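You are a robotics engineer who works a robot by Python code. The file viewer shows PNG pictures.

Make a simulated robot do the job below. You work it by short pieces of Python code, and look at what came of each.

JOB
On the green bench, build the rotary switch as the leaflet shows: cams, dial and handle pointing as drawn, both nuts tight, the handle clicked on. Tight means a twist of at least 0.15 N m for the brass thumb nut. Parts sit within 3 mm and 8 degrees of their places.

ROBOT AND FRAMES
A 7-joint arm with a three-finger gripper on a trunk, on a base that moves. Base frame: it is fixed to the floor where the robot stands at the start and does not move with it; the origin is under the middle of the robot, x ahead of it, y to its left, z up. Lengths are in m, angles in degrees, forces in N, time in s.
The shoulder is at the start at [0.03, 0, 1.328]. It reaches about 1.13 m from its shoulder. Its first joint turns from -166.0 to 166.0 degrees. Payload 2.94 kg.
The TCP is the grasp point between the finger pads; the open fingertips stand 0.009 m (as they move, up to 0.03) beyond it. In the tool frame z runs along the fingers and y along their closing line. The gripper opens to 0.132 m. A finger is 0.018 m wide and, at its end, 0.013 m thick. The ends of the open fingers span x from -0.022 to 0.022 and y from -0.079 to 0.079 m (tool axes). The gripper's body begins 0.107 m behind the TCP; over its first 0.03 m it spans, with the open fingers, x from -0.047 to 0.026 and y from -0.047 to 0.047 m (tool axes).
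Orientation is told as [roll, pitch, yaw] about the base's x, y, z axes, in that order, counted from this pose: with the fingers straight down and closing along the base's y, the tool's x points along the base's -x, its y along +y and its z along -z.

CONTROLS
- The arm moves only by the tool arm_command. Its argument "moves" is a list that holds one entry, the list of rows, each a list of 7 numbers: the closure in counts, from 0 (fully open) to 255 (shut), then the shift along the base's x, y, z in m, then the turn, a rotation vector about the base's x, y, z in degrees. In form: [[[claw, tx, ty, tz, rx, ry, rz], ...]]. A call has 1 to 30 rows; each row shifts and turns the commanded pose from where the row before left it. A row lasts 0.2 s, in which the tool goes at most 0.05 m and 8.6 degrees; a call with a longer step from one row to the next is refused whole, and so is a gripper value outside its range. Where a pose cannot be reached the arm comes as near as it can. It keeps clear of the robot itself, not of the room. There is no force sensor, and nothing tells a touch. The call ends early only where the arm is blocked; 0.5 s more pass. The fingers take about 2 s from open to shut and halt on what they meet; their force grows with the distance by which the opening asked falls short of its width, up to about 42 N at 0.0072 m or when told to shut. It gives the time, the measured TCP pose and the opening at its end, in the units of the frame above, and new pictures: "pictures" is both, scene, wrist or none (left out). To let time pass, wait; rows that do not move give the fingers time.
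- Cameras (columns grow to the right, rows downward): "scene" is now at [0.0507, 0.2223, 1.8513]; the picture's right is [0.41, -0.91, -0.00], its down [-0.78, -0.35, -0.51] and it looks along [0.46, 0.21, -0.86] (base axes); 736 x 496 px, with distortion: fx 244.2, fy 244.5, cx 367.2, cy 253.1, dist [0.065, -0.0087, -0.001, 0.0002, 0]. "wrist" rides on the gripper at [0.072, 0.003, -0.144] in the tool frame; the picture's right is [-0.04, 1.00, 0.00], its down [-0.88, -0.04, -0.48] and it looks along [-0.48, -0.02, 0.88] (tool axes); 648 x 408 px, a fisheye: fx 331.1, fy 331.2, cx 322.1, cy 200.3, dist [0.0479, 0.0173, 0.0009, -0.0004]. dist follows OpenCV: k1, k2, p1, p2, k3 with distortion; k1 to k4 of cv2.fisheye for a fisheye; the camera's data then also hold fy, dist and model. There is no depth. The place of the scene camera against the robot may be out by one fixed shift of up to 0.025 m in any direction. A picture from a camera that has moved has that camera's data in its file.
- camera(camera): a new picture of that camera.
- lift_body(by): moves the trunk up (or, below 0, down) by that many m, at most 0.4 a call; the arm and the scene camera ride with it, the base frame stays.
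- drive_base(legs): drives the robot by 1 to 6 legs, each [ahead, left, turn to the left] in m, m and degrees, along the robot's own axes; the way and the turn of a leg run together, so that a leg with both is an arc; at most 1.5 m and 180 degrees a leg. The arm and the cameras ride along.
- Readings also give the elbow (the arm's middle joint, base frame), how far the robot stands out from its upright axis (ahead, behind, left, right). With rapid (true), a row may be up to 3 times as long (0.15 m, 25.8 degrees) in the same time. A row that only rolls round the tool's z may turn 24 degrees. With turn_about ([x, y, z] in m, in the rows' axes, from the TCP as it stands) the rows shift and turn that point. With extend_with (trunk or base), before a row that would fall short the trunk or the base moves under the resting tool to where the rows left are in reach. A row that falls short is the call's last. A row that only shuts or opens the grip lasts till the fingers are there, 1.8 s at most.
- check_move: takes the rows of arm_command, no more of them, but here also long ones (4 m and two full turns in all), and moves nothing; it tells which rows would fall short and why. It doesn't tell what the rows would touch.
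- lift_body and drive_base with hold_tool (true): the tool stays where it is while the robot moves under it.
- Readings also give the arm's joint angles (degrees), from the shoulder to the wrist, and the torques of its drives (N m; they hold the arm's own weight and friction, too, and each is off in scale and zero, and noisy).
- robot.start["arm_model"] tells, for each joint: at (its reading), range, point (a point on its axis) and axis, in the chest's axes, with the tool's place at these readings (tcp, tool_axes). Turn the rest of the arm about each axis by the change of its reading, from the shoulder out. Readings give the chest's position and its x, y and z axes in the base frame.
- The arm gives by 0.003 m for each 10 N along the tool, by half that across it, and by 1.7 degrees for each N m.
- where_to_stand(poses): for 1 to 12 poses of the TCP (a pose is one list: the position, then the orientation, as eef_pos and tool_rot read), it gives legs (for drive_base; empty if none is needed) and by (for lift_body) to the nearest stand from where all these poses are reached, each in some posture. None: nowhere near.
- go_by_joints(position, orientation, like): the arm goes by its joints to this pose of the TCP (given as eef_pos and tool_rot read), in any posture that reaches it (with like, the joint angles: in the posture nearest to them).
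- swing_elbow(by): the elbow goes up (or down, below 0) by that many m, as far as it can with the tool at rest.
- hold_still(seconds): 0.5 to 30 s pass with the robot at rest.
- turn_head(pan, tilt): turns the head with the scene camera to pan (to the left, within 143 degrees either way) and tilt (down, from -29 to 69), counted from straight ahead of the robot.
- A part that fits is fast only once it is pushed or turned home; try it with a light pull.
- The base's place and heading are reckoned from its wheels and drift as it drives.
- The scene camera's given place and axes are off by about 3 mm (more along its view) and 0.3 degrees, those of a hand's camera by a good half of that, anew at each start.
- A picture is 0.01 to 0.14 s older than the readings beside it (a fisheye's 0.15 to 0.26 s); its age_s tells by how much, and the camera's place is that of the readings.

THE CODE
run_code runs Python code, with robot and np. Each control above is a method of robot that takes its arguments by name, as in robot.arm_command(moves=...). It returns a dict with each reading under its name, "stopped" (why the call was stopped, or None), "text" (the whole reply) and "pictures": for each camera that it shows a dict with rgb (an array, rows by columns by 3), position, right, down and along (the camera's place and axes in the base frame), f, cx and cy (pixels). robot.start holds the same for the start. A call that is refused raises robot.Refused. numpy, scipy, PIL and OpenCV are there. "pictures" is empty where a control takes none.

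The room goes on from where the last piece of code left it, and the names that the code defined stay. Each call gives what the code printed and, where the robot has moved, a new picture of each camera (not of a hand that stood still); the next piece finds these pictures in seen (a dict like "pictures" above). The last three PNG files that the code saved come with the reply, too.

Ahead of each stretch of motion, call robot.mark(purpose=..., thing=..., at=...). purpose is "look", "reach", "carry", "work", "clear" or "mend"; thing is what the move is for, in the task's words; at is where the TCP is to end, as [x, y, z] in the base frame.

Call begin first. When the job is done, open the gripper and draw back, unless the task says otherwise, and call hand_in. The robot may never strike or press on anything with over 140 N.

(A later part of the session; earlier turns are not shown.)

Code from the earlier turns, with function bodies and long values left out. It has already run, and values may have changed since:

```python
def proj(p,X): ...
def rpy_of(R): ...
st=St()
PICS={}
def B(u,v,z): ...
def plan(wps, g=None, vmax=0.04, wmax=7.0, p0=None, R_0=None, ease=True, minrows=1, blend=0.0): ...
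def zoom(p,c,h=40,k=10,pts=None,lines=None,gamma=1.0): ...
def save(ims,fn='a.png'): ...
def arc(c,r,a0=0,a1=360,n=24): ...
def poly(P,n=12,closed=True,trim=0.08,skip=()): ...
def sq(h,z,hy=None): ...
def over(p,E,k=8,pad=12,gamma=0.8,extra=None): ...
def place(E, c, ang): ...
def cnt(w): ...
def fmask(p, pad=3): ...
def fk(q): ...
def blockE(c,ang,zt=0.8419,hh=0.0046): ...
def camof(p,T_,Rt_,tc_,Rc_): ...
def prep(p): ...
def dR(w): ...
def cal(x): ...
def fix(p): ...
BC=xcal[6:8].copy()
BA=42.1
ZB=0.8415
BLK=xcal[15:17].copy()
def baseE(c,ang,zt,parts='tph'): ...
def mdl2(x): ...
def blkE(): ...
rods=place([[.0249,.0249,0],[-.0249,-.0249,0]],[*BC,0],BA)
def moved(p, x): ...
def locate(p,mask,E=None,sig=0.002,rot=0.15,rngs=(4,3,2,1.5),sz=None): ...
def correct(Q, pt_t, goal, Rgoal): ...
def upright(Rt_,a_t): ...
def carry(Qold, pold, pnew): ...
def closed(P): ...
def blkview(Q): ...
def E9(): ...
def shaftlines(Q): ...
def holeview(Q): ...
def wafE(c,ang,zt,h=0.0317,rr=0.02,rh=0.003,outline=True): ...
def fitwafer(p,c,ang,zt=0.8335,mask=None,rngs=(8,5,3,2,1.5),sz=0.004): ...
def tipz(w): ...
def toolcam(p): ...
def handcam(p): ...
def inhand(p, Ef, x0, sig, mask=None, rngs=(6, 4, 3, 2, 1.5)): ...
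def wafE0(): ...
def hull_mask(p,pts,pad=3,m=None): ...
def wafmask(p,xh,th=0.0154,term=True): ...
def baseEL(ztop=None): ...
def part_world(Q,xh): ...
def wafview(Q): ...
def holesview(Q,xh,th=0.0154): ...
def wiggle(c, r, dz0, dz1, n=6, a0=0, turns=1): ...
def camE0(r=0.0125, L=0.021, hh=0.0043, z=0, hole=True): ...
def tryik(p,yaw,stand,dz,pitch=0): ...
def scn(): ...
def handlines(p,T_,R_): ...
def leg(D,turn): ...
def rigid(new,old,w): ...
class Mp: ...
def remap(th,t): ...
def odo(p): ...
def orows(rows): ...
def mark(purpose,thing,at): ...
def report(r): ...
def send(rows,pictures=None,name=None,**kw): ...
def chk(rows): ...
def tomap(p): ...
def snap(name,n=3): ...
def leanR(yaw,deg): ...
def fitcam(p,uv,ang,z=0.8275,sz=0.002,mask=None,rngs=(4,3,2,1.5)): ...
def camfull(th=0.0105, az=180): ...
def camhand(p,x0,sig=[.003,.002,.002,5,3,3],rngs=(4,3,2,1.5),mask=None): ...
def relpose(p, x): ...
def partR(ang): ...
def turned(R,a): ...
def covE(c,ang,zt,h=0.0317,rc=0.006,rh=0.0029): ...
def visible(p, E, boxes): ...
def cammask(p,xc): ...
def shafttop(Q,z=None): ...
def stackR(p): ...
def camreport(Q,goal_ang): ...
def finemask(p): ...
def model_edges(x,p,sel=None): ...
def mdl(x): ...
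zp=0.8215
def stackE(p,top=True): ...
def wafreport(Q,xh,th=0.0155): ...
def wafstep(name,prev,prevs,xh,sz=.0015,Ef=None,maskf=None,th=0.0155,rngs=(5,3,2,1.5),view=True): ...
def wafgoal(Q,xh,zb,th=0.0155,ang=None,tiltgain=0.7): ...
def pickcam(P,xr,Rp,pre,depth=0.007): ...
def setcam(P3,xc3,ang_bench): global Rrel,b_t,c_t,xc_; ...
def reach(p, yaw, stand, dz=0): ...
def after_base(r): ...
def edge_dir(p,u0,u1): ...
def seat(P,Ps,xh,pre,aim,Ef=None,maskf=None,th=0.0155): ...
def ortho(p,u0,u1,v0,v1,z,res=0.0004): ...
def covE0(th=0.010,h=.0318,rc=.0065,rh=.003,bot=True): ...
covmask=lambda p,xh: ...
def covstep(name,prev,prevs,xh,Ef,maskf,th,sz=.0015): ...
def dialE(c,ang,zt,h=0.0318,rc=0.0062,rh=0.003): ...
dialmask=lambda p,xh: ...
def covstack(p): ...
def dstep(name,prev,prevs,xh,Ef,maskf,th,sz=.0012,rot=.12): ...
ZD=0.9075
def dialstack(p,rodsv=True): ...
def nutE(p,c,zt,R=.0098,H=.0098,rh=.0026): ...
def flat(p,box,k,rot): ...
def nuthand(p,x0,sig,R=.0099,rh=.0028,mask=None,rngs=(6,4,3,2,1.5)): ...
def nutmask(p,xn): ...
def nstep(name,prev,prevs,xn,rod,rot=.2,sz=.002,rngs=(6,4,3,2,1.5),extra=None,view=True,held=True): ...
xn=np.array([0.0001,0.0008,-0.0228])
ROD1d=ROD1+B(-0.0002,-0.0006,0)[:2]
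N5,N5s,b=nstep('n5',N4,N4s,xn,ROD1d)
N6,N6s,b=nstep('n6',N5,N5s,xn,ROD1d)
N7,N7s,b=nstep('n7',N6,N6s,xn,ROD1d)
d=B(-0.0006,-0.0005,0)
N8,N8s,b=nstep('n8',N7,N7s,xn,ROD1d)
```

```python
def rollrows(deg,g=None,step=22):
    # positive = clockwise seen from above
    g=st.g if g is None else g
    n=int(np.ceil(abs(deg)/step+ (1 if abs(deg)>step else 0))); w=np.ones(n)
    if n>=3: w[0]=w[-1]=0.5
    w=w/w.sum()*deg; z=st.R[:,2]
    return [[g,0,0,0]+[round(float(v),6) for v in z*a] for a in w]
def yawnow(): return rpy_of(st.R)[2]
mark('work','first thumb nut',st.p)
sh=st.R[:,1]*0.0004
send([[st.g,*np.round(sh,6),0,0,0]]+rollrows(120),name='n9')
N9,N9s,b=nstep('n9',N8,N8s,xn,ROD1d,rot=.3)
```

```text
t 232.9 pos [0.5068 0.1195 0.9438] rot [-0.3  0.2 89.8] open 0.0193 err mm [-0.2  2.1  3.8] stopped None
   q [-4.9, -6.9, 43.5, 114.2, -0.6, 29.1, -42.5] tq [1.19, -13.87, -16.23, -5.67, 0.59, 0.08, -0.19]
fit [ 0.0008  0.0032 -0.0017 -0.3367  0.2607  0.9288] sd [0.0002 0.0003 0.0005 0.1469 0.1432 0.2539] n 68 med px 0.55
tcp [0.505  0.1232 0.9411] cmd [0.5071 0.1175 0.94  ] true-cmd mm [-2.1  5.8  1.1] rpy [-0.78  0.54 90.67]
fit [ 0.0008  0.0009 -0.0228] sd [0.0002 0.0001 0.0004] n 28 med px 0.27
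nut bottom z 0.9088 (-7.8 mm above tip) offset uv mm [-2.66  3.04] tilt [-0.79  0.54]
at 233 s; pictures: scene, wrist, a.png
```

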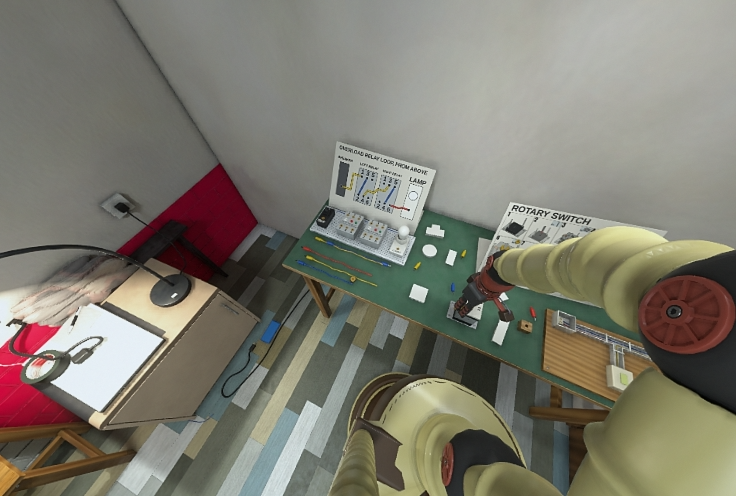

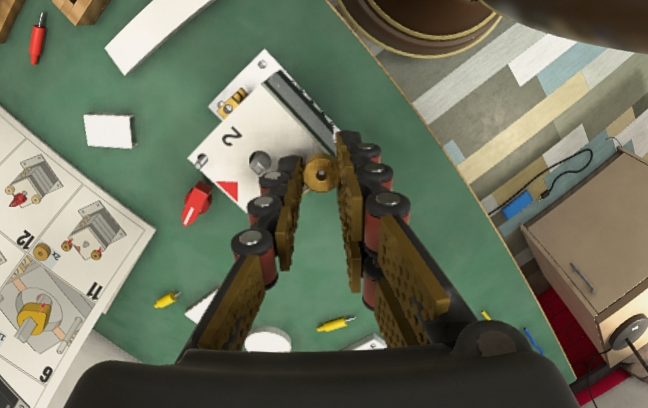

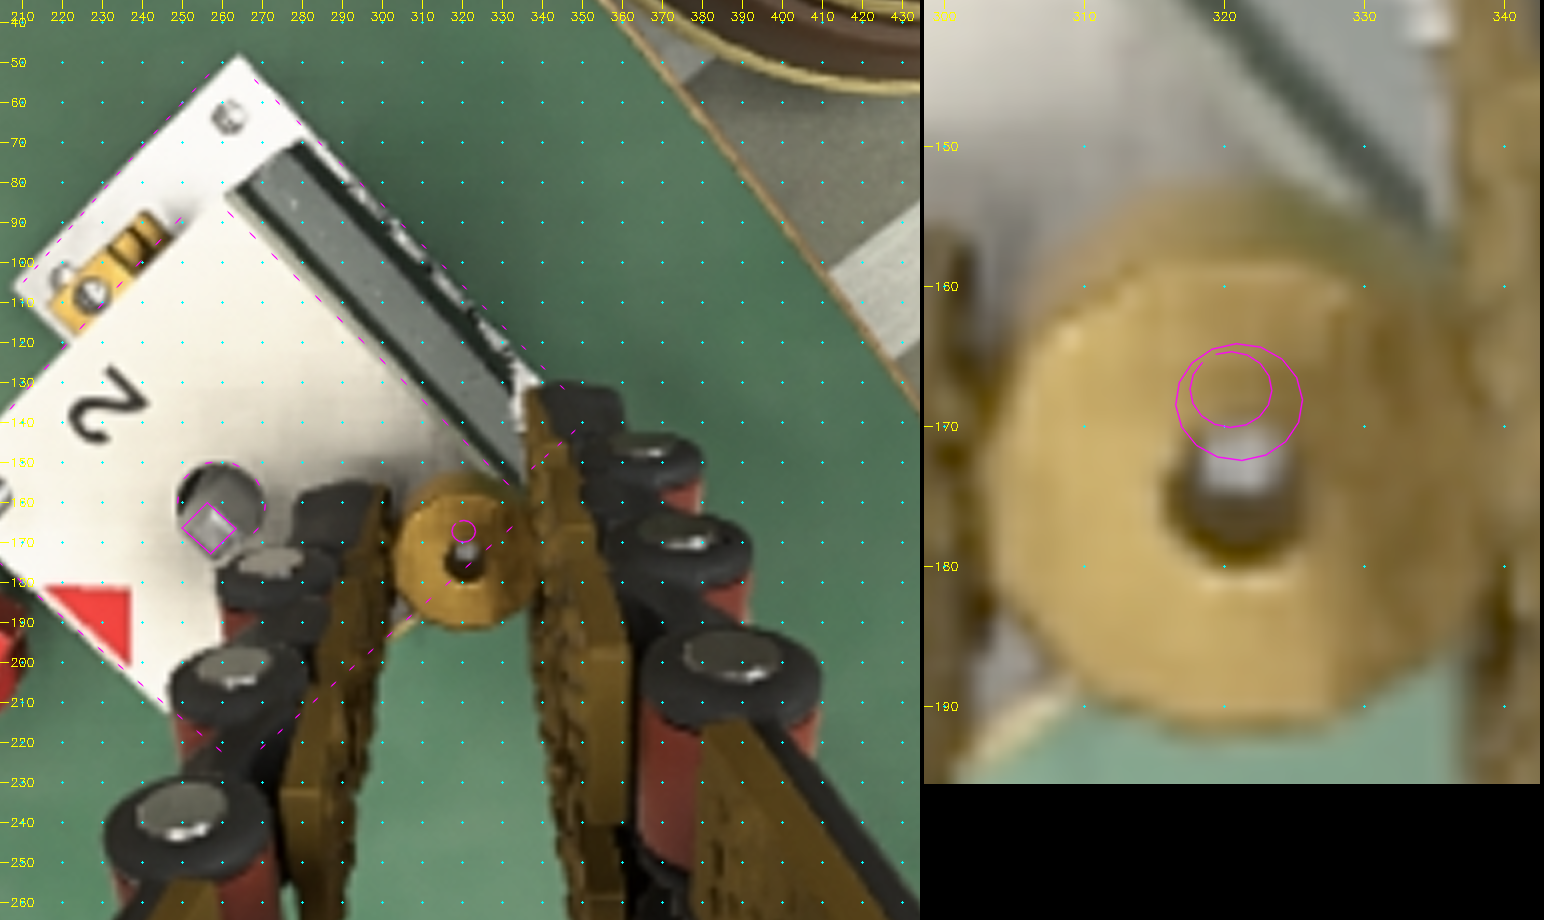

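```python
def dialstack(p):
    h=.0318; zt=ZD
    E=[poly(sq(0.0515,zp,0.0337),16),poly(sq(h,zt),14),arc([0,0,zt],.0064,n=10)]
    E=place(np.concatenate(E),[*BC,0],BA)
    return visible(p,E,[(BC,BA,.0312,.0312,zp+.001,zt-0.001),(BC,BA,.044,.008,ZB,0.889),(BC,BA,.0045,.0045,zt,.917)])
def guess(p,off,w=(0,0,0)): return moved(p,np.r_[off,w])
p=PICS['n9']
for off in [(-.0036,.0007,-.001),(-.002,.0007,-.001),(-.004,.002,0)]:
    g=guess(p,off,(0.1,-0.5,0)); Q=locate(g,nutmask(p,xn),dialstack(g),sig=.002,rot=.3,sz=.002,rngs=(4,3,2,1.5))
save([over(Q,dialstack(Q),5)],'a.png')
```

```text
fit [ 0.0008  0.0021  0.0017 -0.5436  0.6774  0.7119] sd [0.0002 0.0003 0.0006 0.1482 0.1441 0.2503] n 61 med px 0.52
tcp [0.5047 0.1225 0.9439] cmd [0.5071 0.1175 0.94  ] true-cmd mm [-2.4  5.   3.9] rpy [-0.14  0.71 90.57]
fit [-0.0007  0.0022 -0.0003 -0.3164  0.1653  1.2957] sd [0.0002 0.0003 0.0005 0.1358 0.1304 0.2511] n 68 med px 0.54
tcp [0.5048 0.1225 0.9419] cmd [0.5071 0.1175 0.94  ] true-cmd mm [-2.3  5.1  1.9] rpy [-0.66  0.48 91.15]
fit [ 0.0013  0.0009 -0.0003 -0.4252  0.4028  0.8917] sd [0.0002 0.0003 0.0006 0.1413 0.1355 0.2607] n 64 med px 0.53
tcp [0.5047 0.1226 0.9429] cmd [0.5071 0.1175 0.94  ] true-cmd mm [-2.3  5.1  2.9] rpy [-0.42  0.59 90.75]
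at 233 s; pictures: a.png
```

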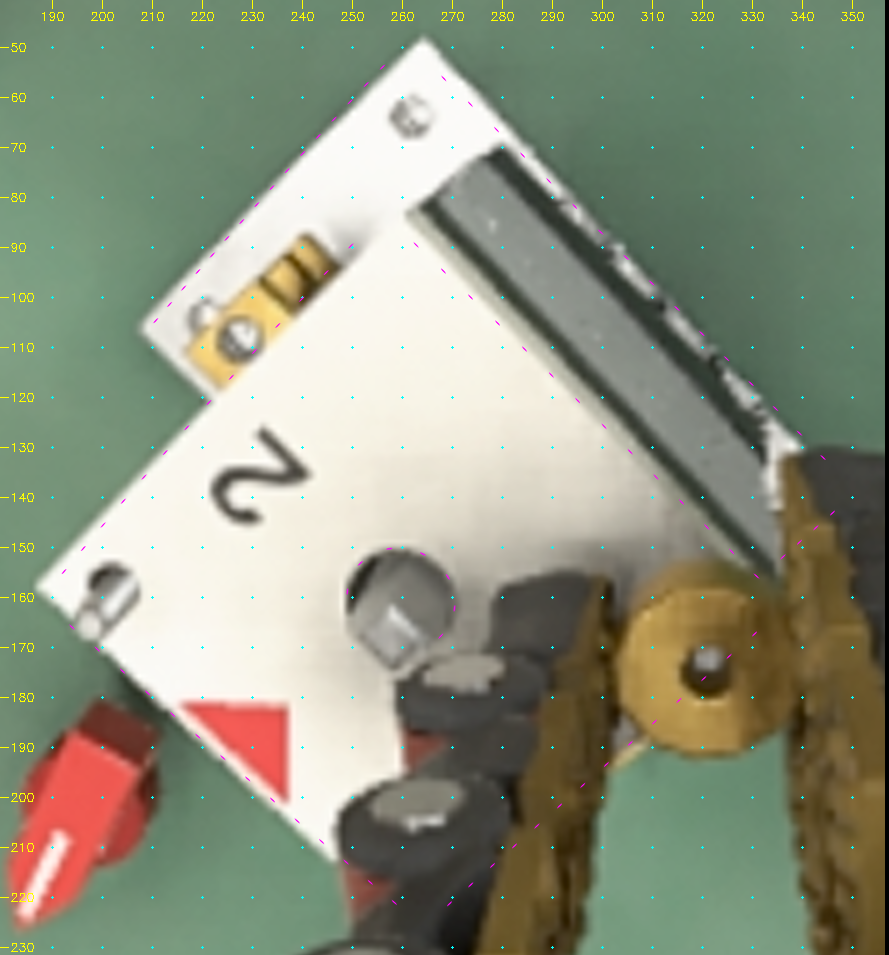

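```python
def dialE2(p,x=(0,0,0,0)):
    h=.0318; zt=ZD+x[3]
    E=place(np.concatenate([poly(sq(h,zt),14),arc([0,0,zt],.0064,n=10)]),[BC[0]+x[0],BC[1]+x[1],0],BA+x[2])
    return E
def plateE(p):
    E=place(poly(sq(0.0515,zp,0.0337),16),[*BC,0],BA)
    return visible(p,E,[(BC,BA,.033,.033,zp+.001,ZD),(BC,BA,.044,.008,ZB,0.889)])
g=guess(p,(-.0036,.0007,-.001),(0.1,-0.5,0)); m=nutmask(p,xn)
PE=plateE(g)
Q=locate(g,m,PE,sig=.002,rot=.15,sz=.001,rngs=(6,4,3,2,1.5))
save([zoom(Q,(270,135),(90,95),6,lines=[proj(Q,place(closed(sq(.0318,ZD)),[*BC,0],BA)),proj(Q,place(closed(sq(0.0515,zp,0.0337)),[*BC,0],BA))]+[proj(Q,place(arc([0,0,0.9166],.0016,n=16)[:,0],[*r[:2],0],BA)) for r in rods])],'a.png')
save([zoom(p,(312,180),(30,30),16,gamma=.7)],'b.png')
```

```text
fit [-0.0011  0.0008 -0.      0.0048  0.0176  0.0686] sd [0.0004 0.0004 0.001  0.1481 0.148  0.1458] n 24 med px 0.51
tcp [0.5027 0.1212 0.9421] cmd [0.5071 0.1175 0.94  ] true-cmd mm [-4.3  3.7  2.1] rpy [-0.81  0.16 89.92]
at 233 s; pictures: a.png, b.png
```

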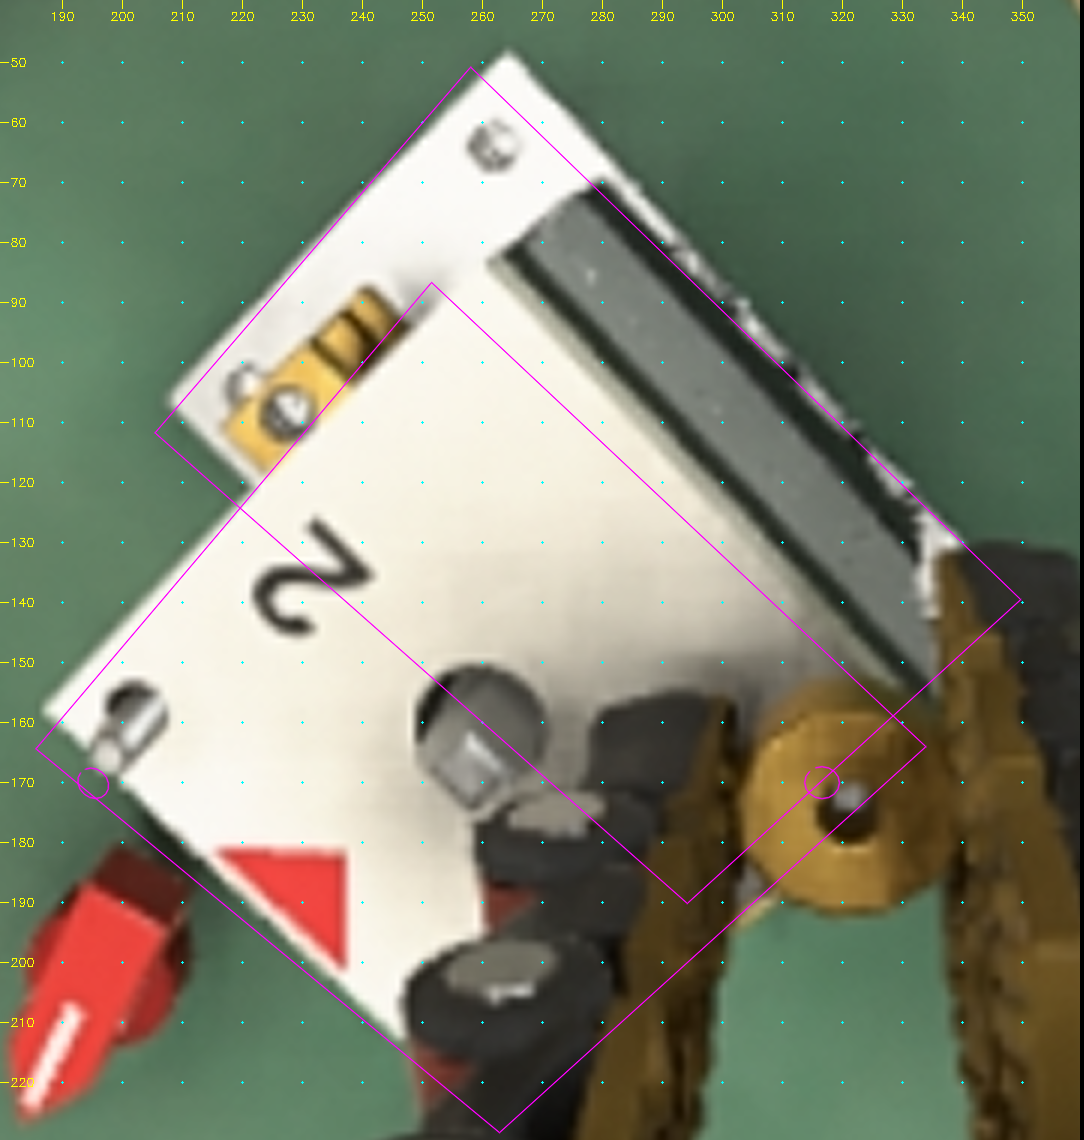

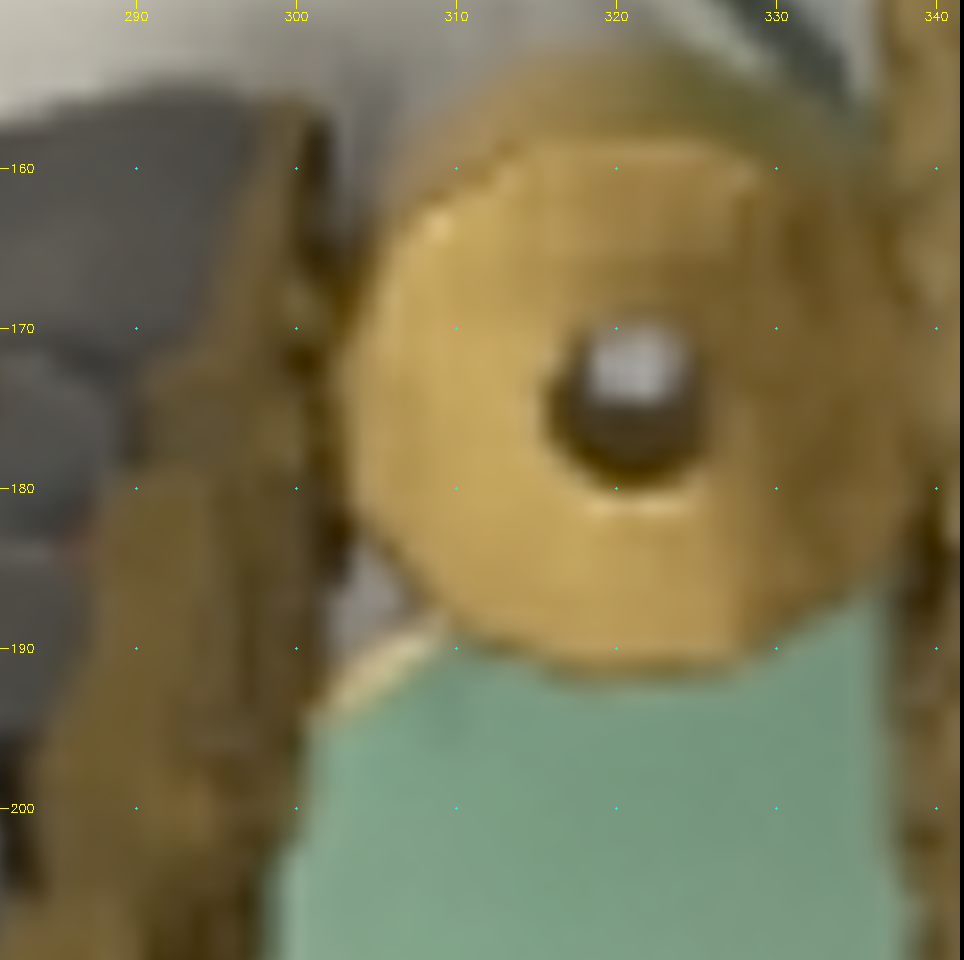

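```python
r=robot.camera(camera='wrist'); print(r['text']); print(r['pictures']['wrist'].get('age_s'))
snap('n9b'); p2=PICS['n9b']
print(np.abs(p2['rgb'].astype(int)-p['rgb']).mean())
g=guess(p2,(-.0036,.0007,-.001),(0.1,-0.5,0))
L=[proj(g,place(closed(sq(.0318,ZD)),[*BC,0],BA)),proj(g,place(closed(sq(0.0515,zp,0.0337)),[*BC,0],BA)),proj(g,place(closed(sq(.0165,.8424)),[*BLK,0],41.9))]
pts=proj(g,[B(0.281,0.655,0.819),B(0.2725,0.387,0.818),B(0.35,0.387,0.818),B(0.15,0.387,0.818)])
save([zoom(g,(270,150),(265,150),3,lines=L,pts=pts)],'a.png')
```

```text
taken
0.229
4.184621610990075
at 233 s; pictures: a.png
```

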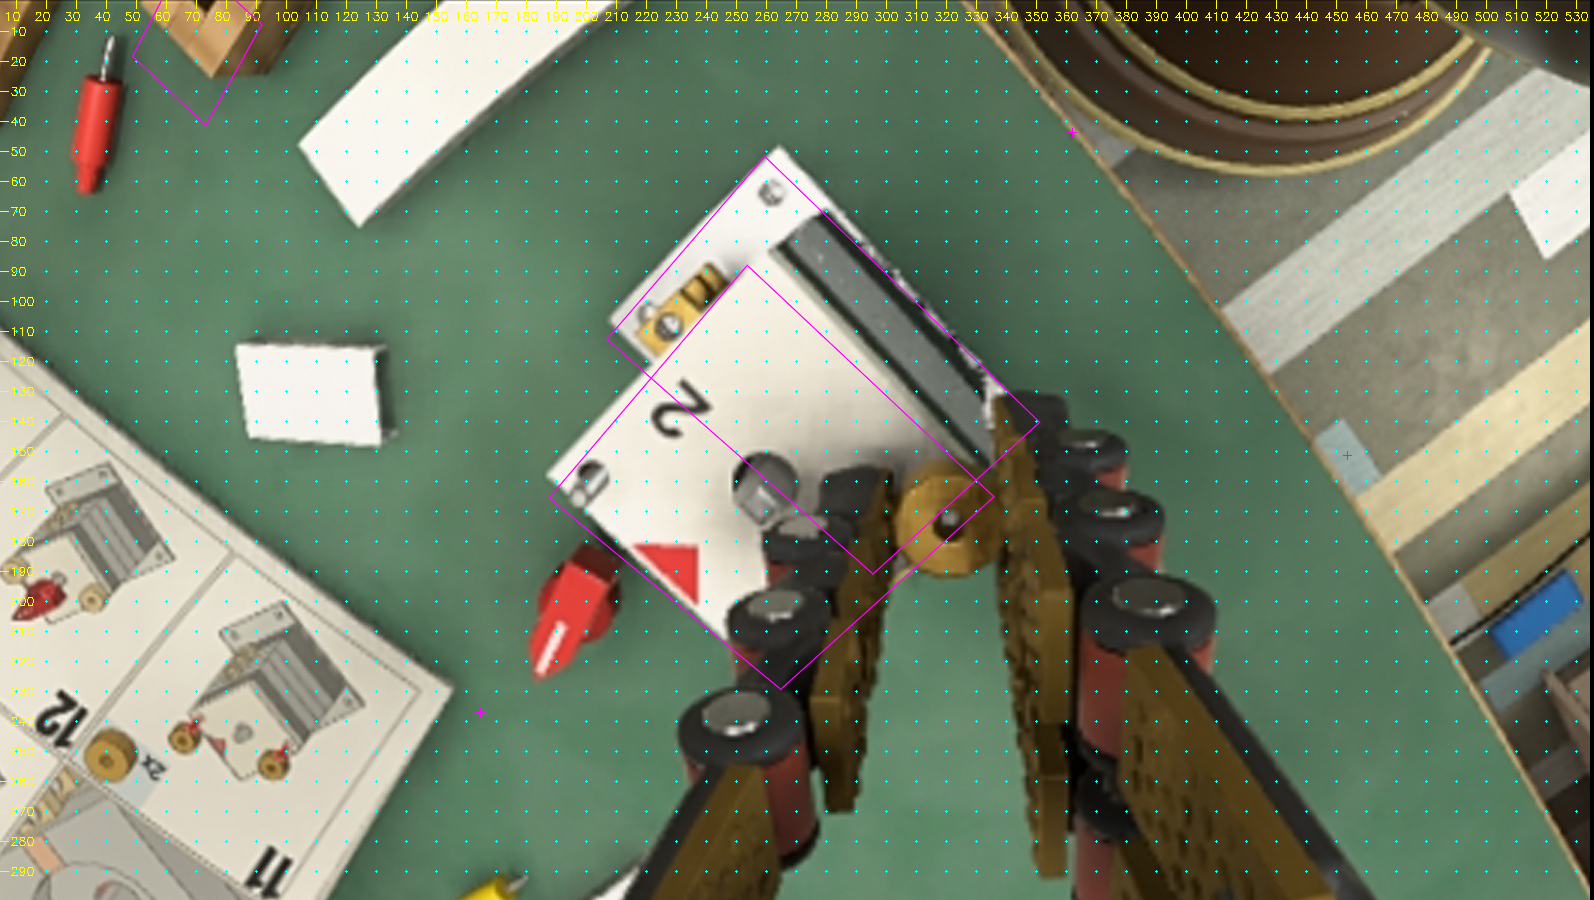

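```python
g=guess(p2,(-.0036,.0007,-.001),(0.1,-0.5,3.3)); N9s=locate(g,nutmask(p2,xn),dialstack(g),sig=.002,rot=.4,sz=.002,rngs=(6,4,3,2,1.5))
Q=N9s
save([over(Q,dialstack(Q),5)],'a.png')
def nutz(p,xn,tipuv):
    # depth of the rod tip under the nut's top, from its place in the hole
    q=handcam(p); zs=np.arange(-0.002,0.009,0.0001); d=np.linalg.norm(proj(q,np.array(xn)-zs[:,None]*np.array([0,0,1.]))-tipuv,axis=1); return zs[d.argmin()],d.min()
print(nutz(p2,[0.0008,0.0009,-0.0228],(321.3,172.0)))
```

```text
fit [ 0.0032  0.0027 -0.0012 -2.0332  2.0727  0.2068] sd [0.0002 0.0002 0.0004 0.1048 0.107  0.1613] n 68 med px 0.18
tcp [0.5071 0.123  0.941 ] cmd [0.5071 0.1175 0.94  ] true-cmd mm [-0.   5.6  1. ] rpy [ 1.36  2.09 93.4 ]
(np.float64(0.004200000000000002), np.float64(0.2597197343594703))
at 233 s; pictures: a.png
```

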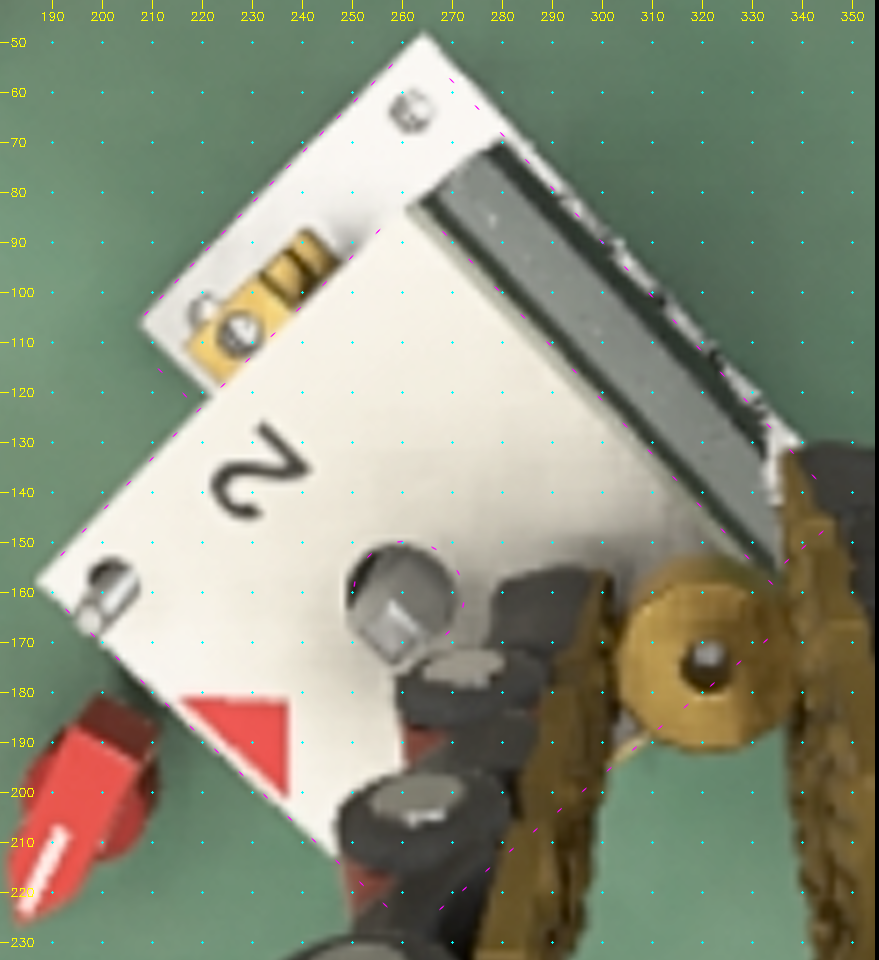

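```python
Z=lambda n=1,g=None:[[st.g if g is None else g,0,0,0,0,0,0]]*n
send(rollrows(124)+Z(),name='n10')
p=PICS['n10']
g=guess(p,(-.0036,.0007,-.001),(0.1,-0.5,0)); Q=locate(g,nutmask(p,xn),dialstack(g),sig=.002,rot=.3,sz=.002,rngs=(6,4,3,2,1.5)); N10s=Q
x2,q,E=nuthand(p,xn,[.001,.001,.0004],mask=fmask(p,0),rngs=(3,2,1.5))
save([over(Q,dialstack(Q),4),zoom(Q,(321,172),(22,24),14,gamma=.6)],'a.png')
```

```text
t 234.7 pos [0.506  0.1182 0.9419] rot [  0.2  -0.1 -34. ] open 0.0193 err mm [-1.   0.8  1.9] stopped None
   q [-4.7, -6.9, 43.3, 114.6, 0.0, 28.7, 80.7] tq [0.57, -14.56, -17.36, -7.16, 0.54, -0.23, -0.14]
fit [-0.0019  0.0005  0.0018  0.0708  0.287   0.1919] sd [0.0006 0.0006 0.0006 0.2599 0.2665 0.2604] n 30 med px 0.4
tcp [0.5009 0.119  0.943 ] cmd [0.5071 0.1175 0.94  ] true-cmd mm [-6.1  1.5  3. ] rpy [  0.44  -0.13 -33.78]
fit [ 0.0008  0.0007 -0.0228] sd [0.0002 0.0001 0.0004] n 31 med px 0.3
at 235 s; pictures: scene, wrist, a.png
```

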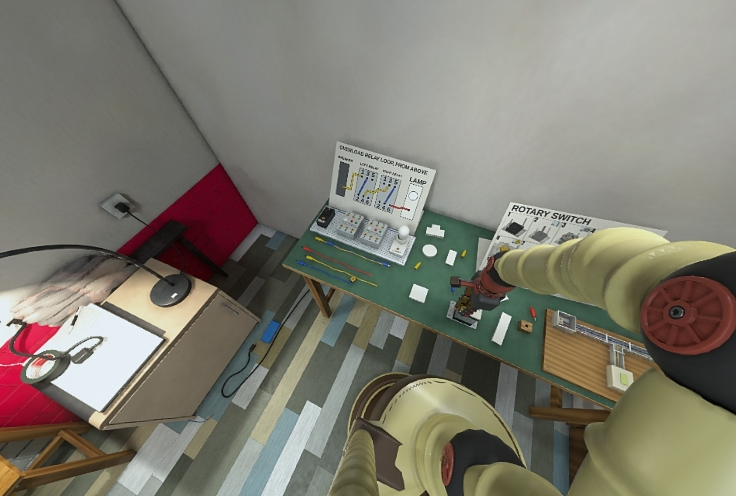

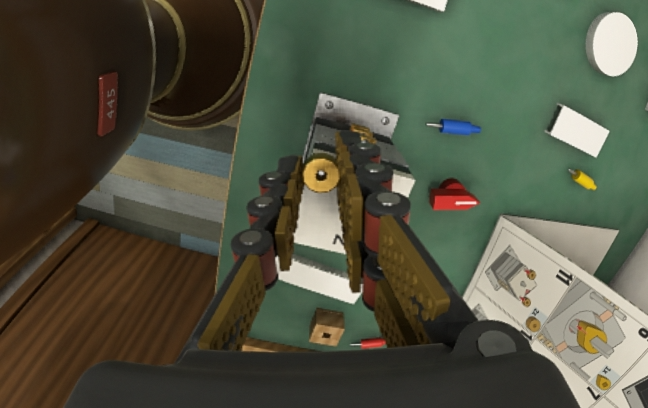

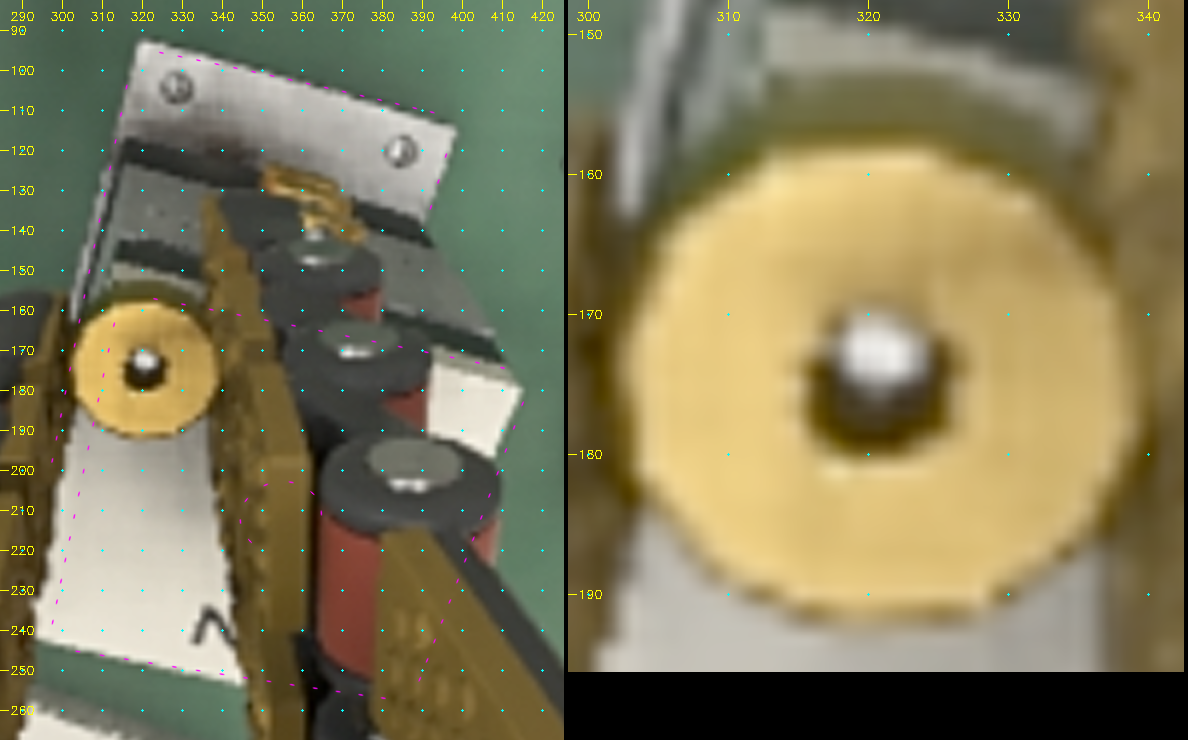

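```python
print([ (w,cnt(w)) for w in (.026,.0193,.018,.0175,.017,.0155)])
GO=cnt(0.026); GL=cnt(0.017)
def stroke(deg,name,g=None,shift=(0,0,0),back=None):
    g=GL if g is None else g; back=deg if back is None else back
    rows=[[GO,0,0,0,0,0,0]]
    if np.any(shift): rows+=[[GO,*np.round(shift,6),0,0,0]]
    rows+=rollrows(-back,GO,step=23.5)+[[g,0,0,0,0,0,0]]
    send(rows)
    send(rollrows(deg,g,step=23.5)+Z(1,g),name=name)
    return PICS[name]
p=stroke(244,'n11',shift=B(0.0004,-0.0001,0))
x2,q,E=nuthand(p,[0.0005,0.0008,-0.0215],[.001,.001,.002],mask=fmask(p,0),rngs=(3,2,1.5))
save([zoom(PICS['n10'],(321,172),(22,26),14,gamma=.6),zoom(p,(321,172),(22,26),14,gamma=.6)],'a.png')
```

```text
[(0.026, 205), (0.0193, 218), (0.018, 220), (0.0175, 221), (0.017, 222), (0.0155, 225)]
t 239.4 pos [0.506  0.1195 0.9403] rot [   0.     0.  -150.1] open 0.0192 err mm [-1.2  2.4  0.3] stopped None
   q [-4.5, -5.9, 42.2, 115.3, 0.4, 28.1, -163.9] tq [3.26, -17.26, -18.11, -6.22, -0.26, 0.38, -0.19]
t 242.3 pos [0.5059 0.1187 0.9406] rot [  0.    0.  -33.9] open 0.0192 err mm [-1.3  1.6  0.6] stopped None
   q [-4.6, -5.5, 41.6, 115.7, 0.1, 28.0, 80.5] tq [0.74, -18.03, -19.89, -8.1, 0.25, 0.14, -0.23]
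fit [ 0.0011  0.0005 -0.0214] sd [0.0005 0.0001 0.001 ] n 30 med px 0.29
at 242 s; pictures: scene, wrist, a.png
```

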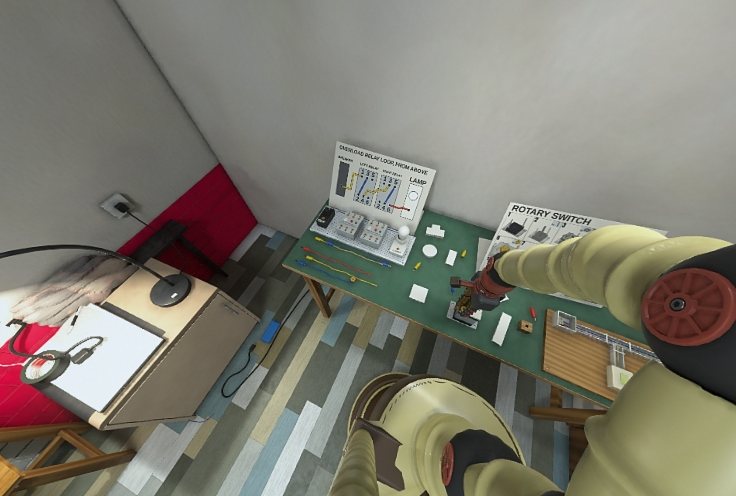

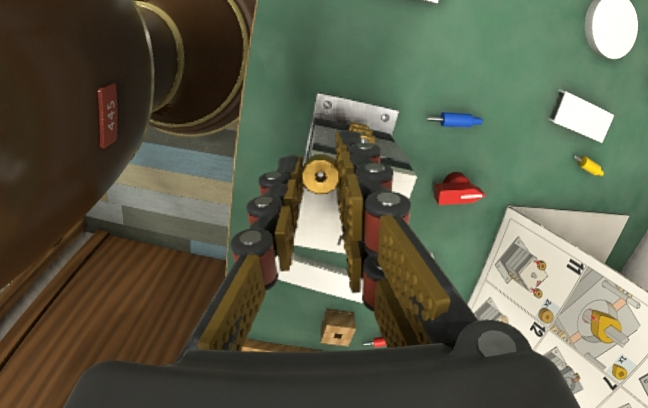

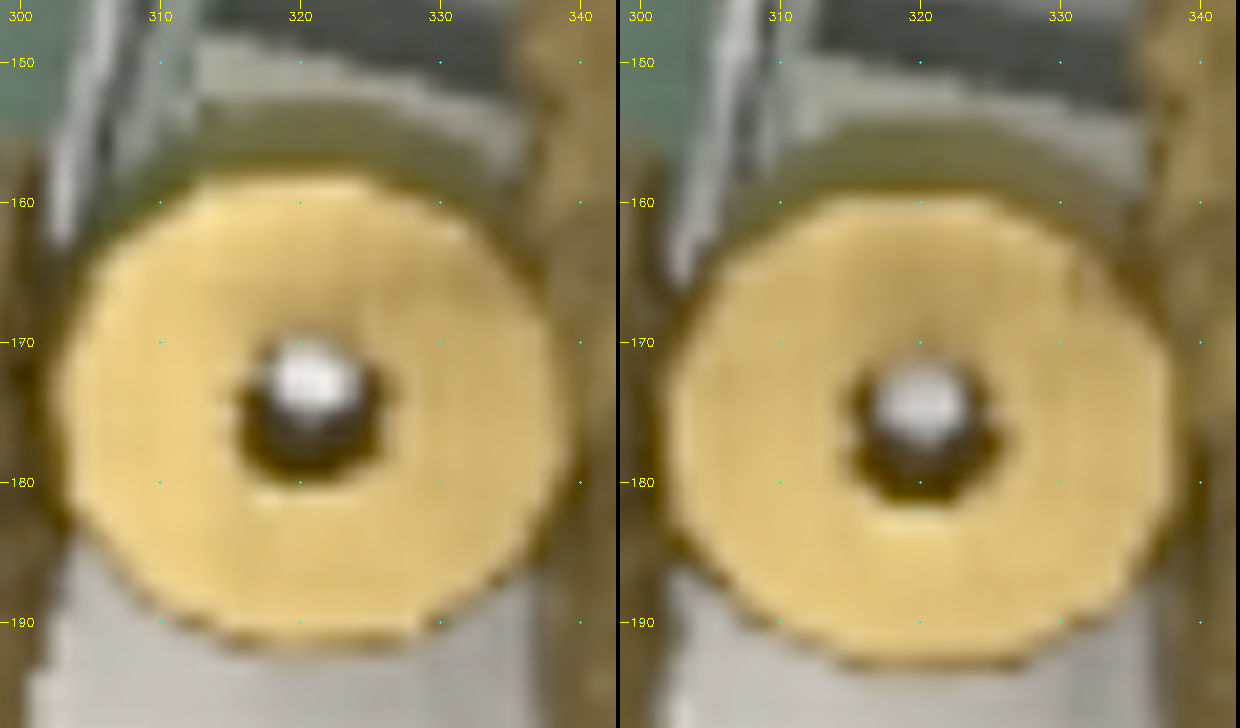

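```python
ims=[]
for i in range(12,15):
    p=stroke(244,'n%d'%i)
    ims.append(zoom(p,(321,172),(20,26),12,gamma=.6))
    if p['tq'][6]>-0.06: break
save(ims,'a.png')
```

```text
t 246.7 pos [0.5057 0.1178 0.9395] rot [   0.     0.2 -150. ] open 0.0192 err mm [-1.5  0.7 -0.5] stopped None
   q [-4.8, -5.1, 41.0, 116.2, -0.2, 27.6, -163.1] tq [3.43, -17.18, -17.97, -5.89, -0.29, 0.44, -0.2]
t 249.5 pos [0.506  0.1185 0.9387] rot [ -0.3   0.  -34.1] open 0.019 err mm [-1.2  1.4 -1.3] stopped None
   q [-4.6, -4.9, 40.8, 116.0, 0.3, 28.0, 80.4] tq [1.57, -17.3, -17.48, -5.18, 0.28, 0.7, -0.24]
t 253.7 pos [0.5065 0.1191 0.9404] rot [   0.1    0.1 -149.8] open 0.0198 err mm [-0.7  2.   0.4] stopped None
   q [-4.8, -4.8, 40.4, 116.6, -0.2, 27.5, -163.2] tq [3.67, -17.51, -18.07, -6.1, -0.38, 0.41, -0.2]
t 256.6 pos [0.5059 0.1174 0.9392] rot [ -0.2  -0.1 -34. ] open 0.0198 err mm [-1.3  0.3 -0.8] stopped None
   q [-4.7, -5.0, 40.3, 116.4, -0.3, 28.2, 81.0] tq [0.96, -18.14, -19.57, -7.91, 0.21, 0.2, -0.23]
t 260.8 pos [0.5066 0.1192 0.9406] rot [   0.3    0.1 -149.9] open 0.0198 err mm [-0.6  2.1  0.6] stopped None
   q [-4.8, -4.7, 39.9, 116.5, -0.5, 28.1, -162.8] tq [2.6, -17.11, -17.8, -6.01, 0.05, 0.32, -0.18]
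t 263.6 pos [0.5069 0.1184 0.9399] rot [  0.    0.2 -34.3] open 0.0198 err mm [-0.3  1.3 -0.1] stopped None
   q [-4.4, -4.8, 40.0, 116.6, 0.7, 28.0, 80.2] tq [2.78, -16.83, -17.62, -5.29, -0.05, 0.73, -0.12]
at 264 s; pictures: scene, wrist, a.png
```

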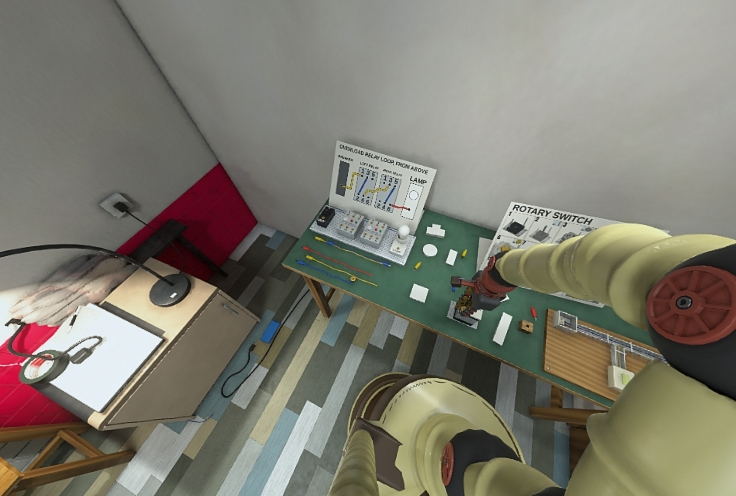

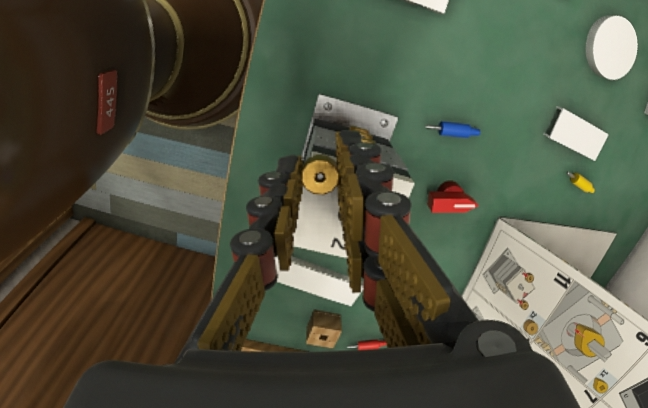

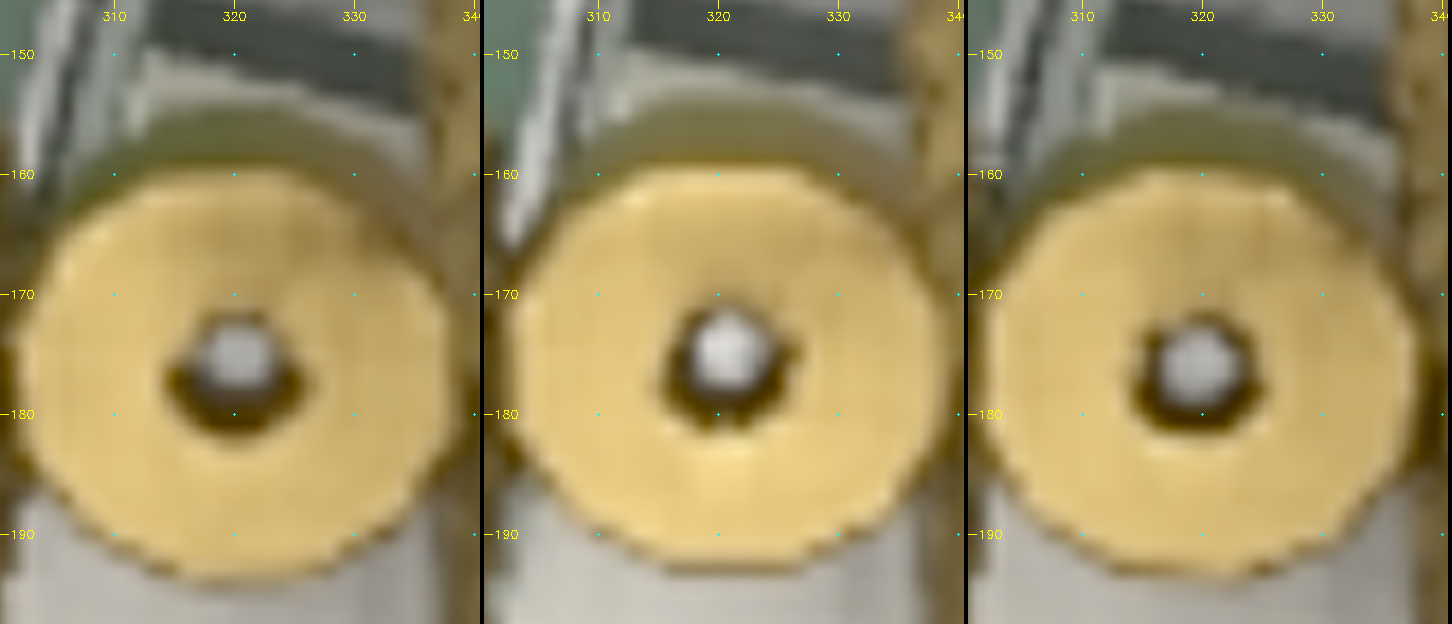

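```python
send([[GO,0,0,0,0,0,0]]+rollrows(-244,GO,step=23.5)+[[GL,0,0,0,0,0,0]])
ims=[]
for i in range(3):
    send(rollrows(81.3,GL,step=23.5)+Z(),name='n15%d'%i); p=PICS['n15%d'%i]
    ims.append(zoom(p,(321,172),(20,26),12,gamma=.6))
    if p['tq'][6]>-0.06: break
save(ims,'a.png'); print(yawnow())
```

```text
t 267.8 pos [0.505  0.1193 0.9403] rot [   0.     0.1 -150.1] open 0.0198 err mm [-2.2  2.2  0.3] stopped None
   q [-4.7, -4.6, 39.4, 117.0, 0.0, 27.8, -163.3] tq [2.85, -16.95, -17.81, -6.2, -0.08, 0.16, -0.21]
t 269.2 pos [0.5075 0.1191 0.9405] rot [ -0.4   0.  128.6] open 0.0198 err mm [0.3 2.  0.5] stopped None
   q [-4.6, -4.7, 39.5, 117.1, 0.0, 27.6, -82.1] tq [2.03, -15.58, -16.06, -4.17, -0.1, 1.22, -0.3]
t 270.5 pos [0.5067 0.118  0.9402] rot [-0.1  0.3 47.1] open 0.0198 err mm [-0.5  0.9  0.2] stopped None
   q [-4.7, -4.5, 39.5, 116.8, -0.1, 28.1, -0.4] tq [0.37, -15.35, -16.55, -4.74, 0.57, 1.0, -0.27]
t 271.8 pos [0.5073 0.1187 0.9404] rot [ -0.2   0.2 -34.1] open 0.0198 err mm [0.1 1.6 0.4] stopped None
   q [-4.6, -4.4, 39.4, 116.9, 0.3, 28.2, 80.4] tq [1.77, -16.73, -17.37, -5.22, 0.17, 0.82, -0.2]
-33.89999979145386
at 272 s; pictures: scene, wrist, a.png
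```

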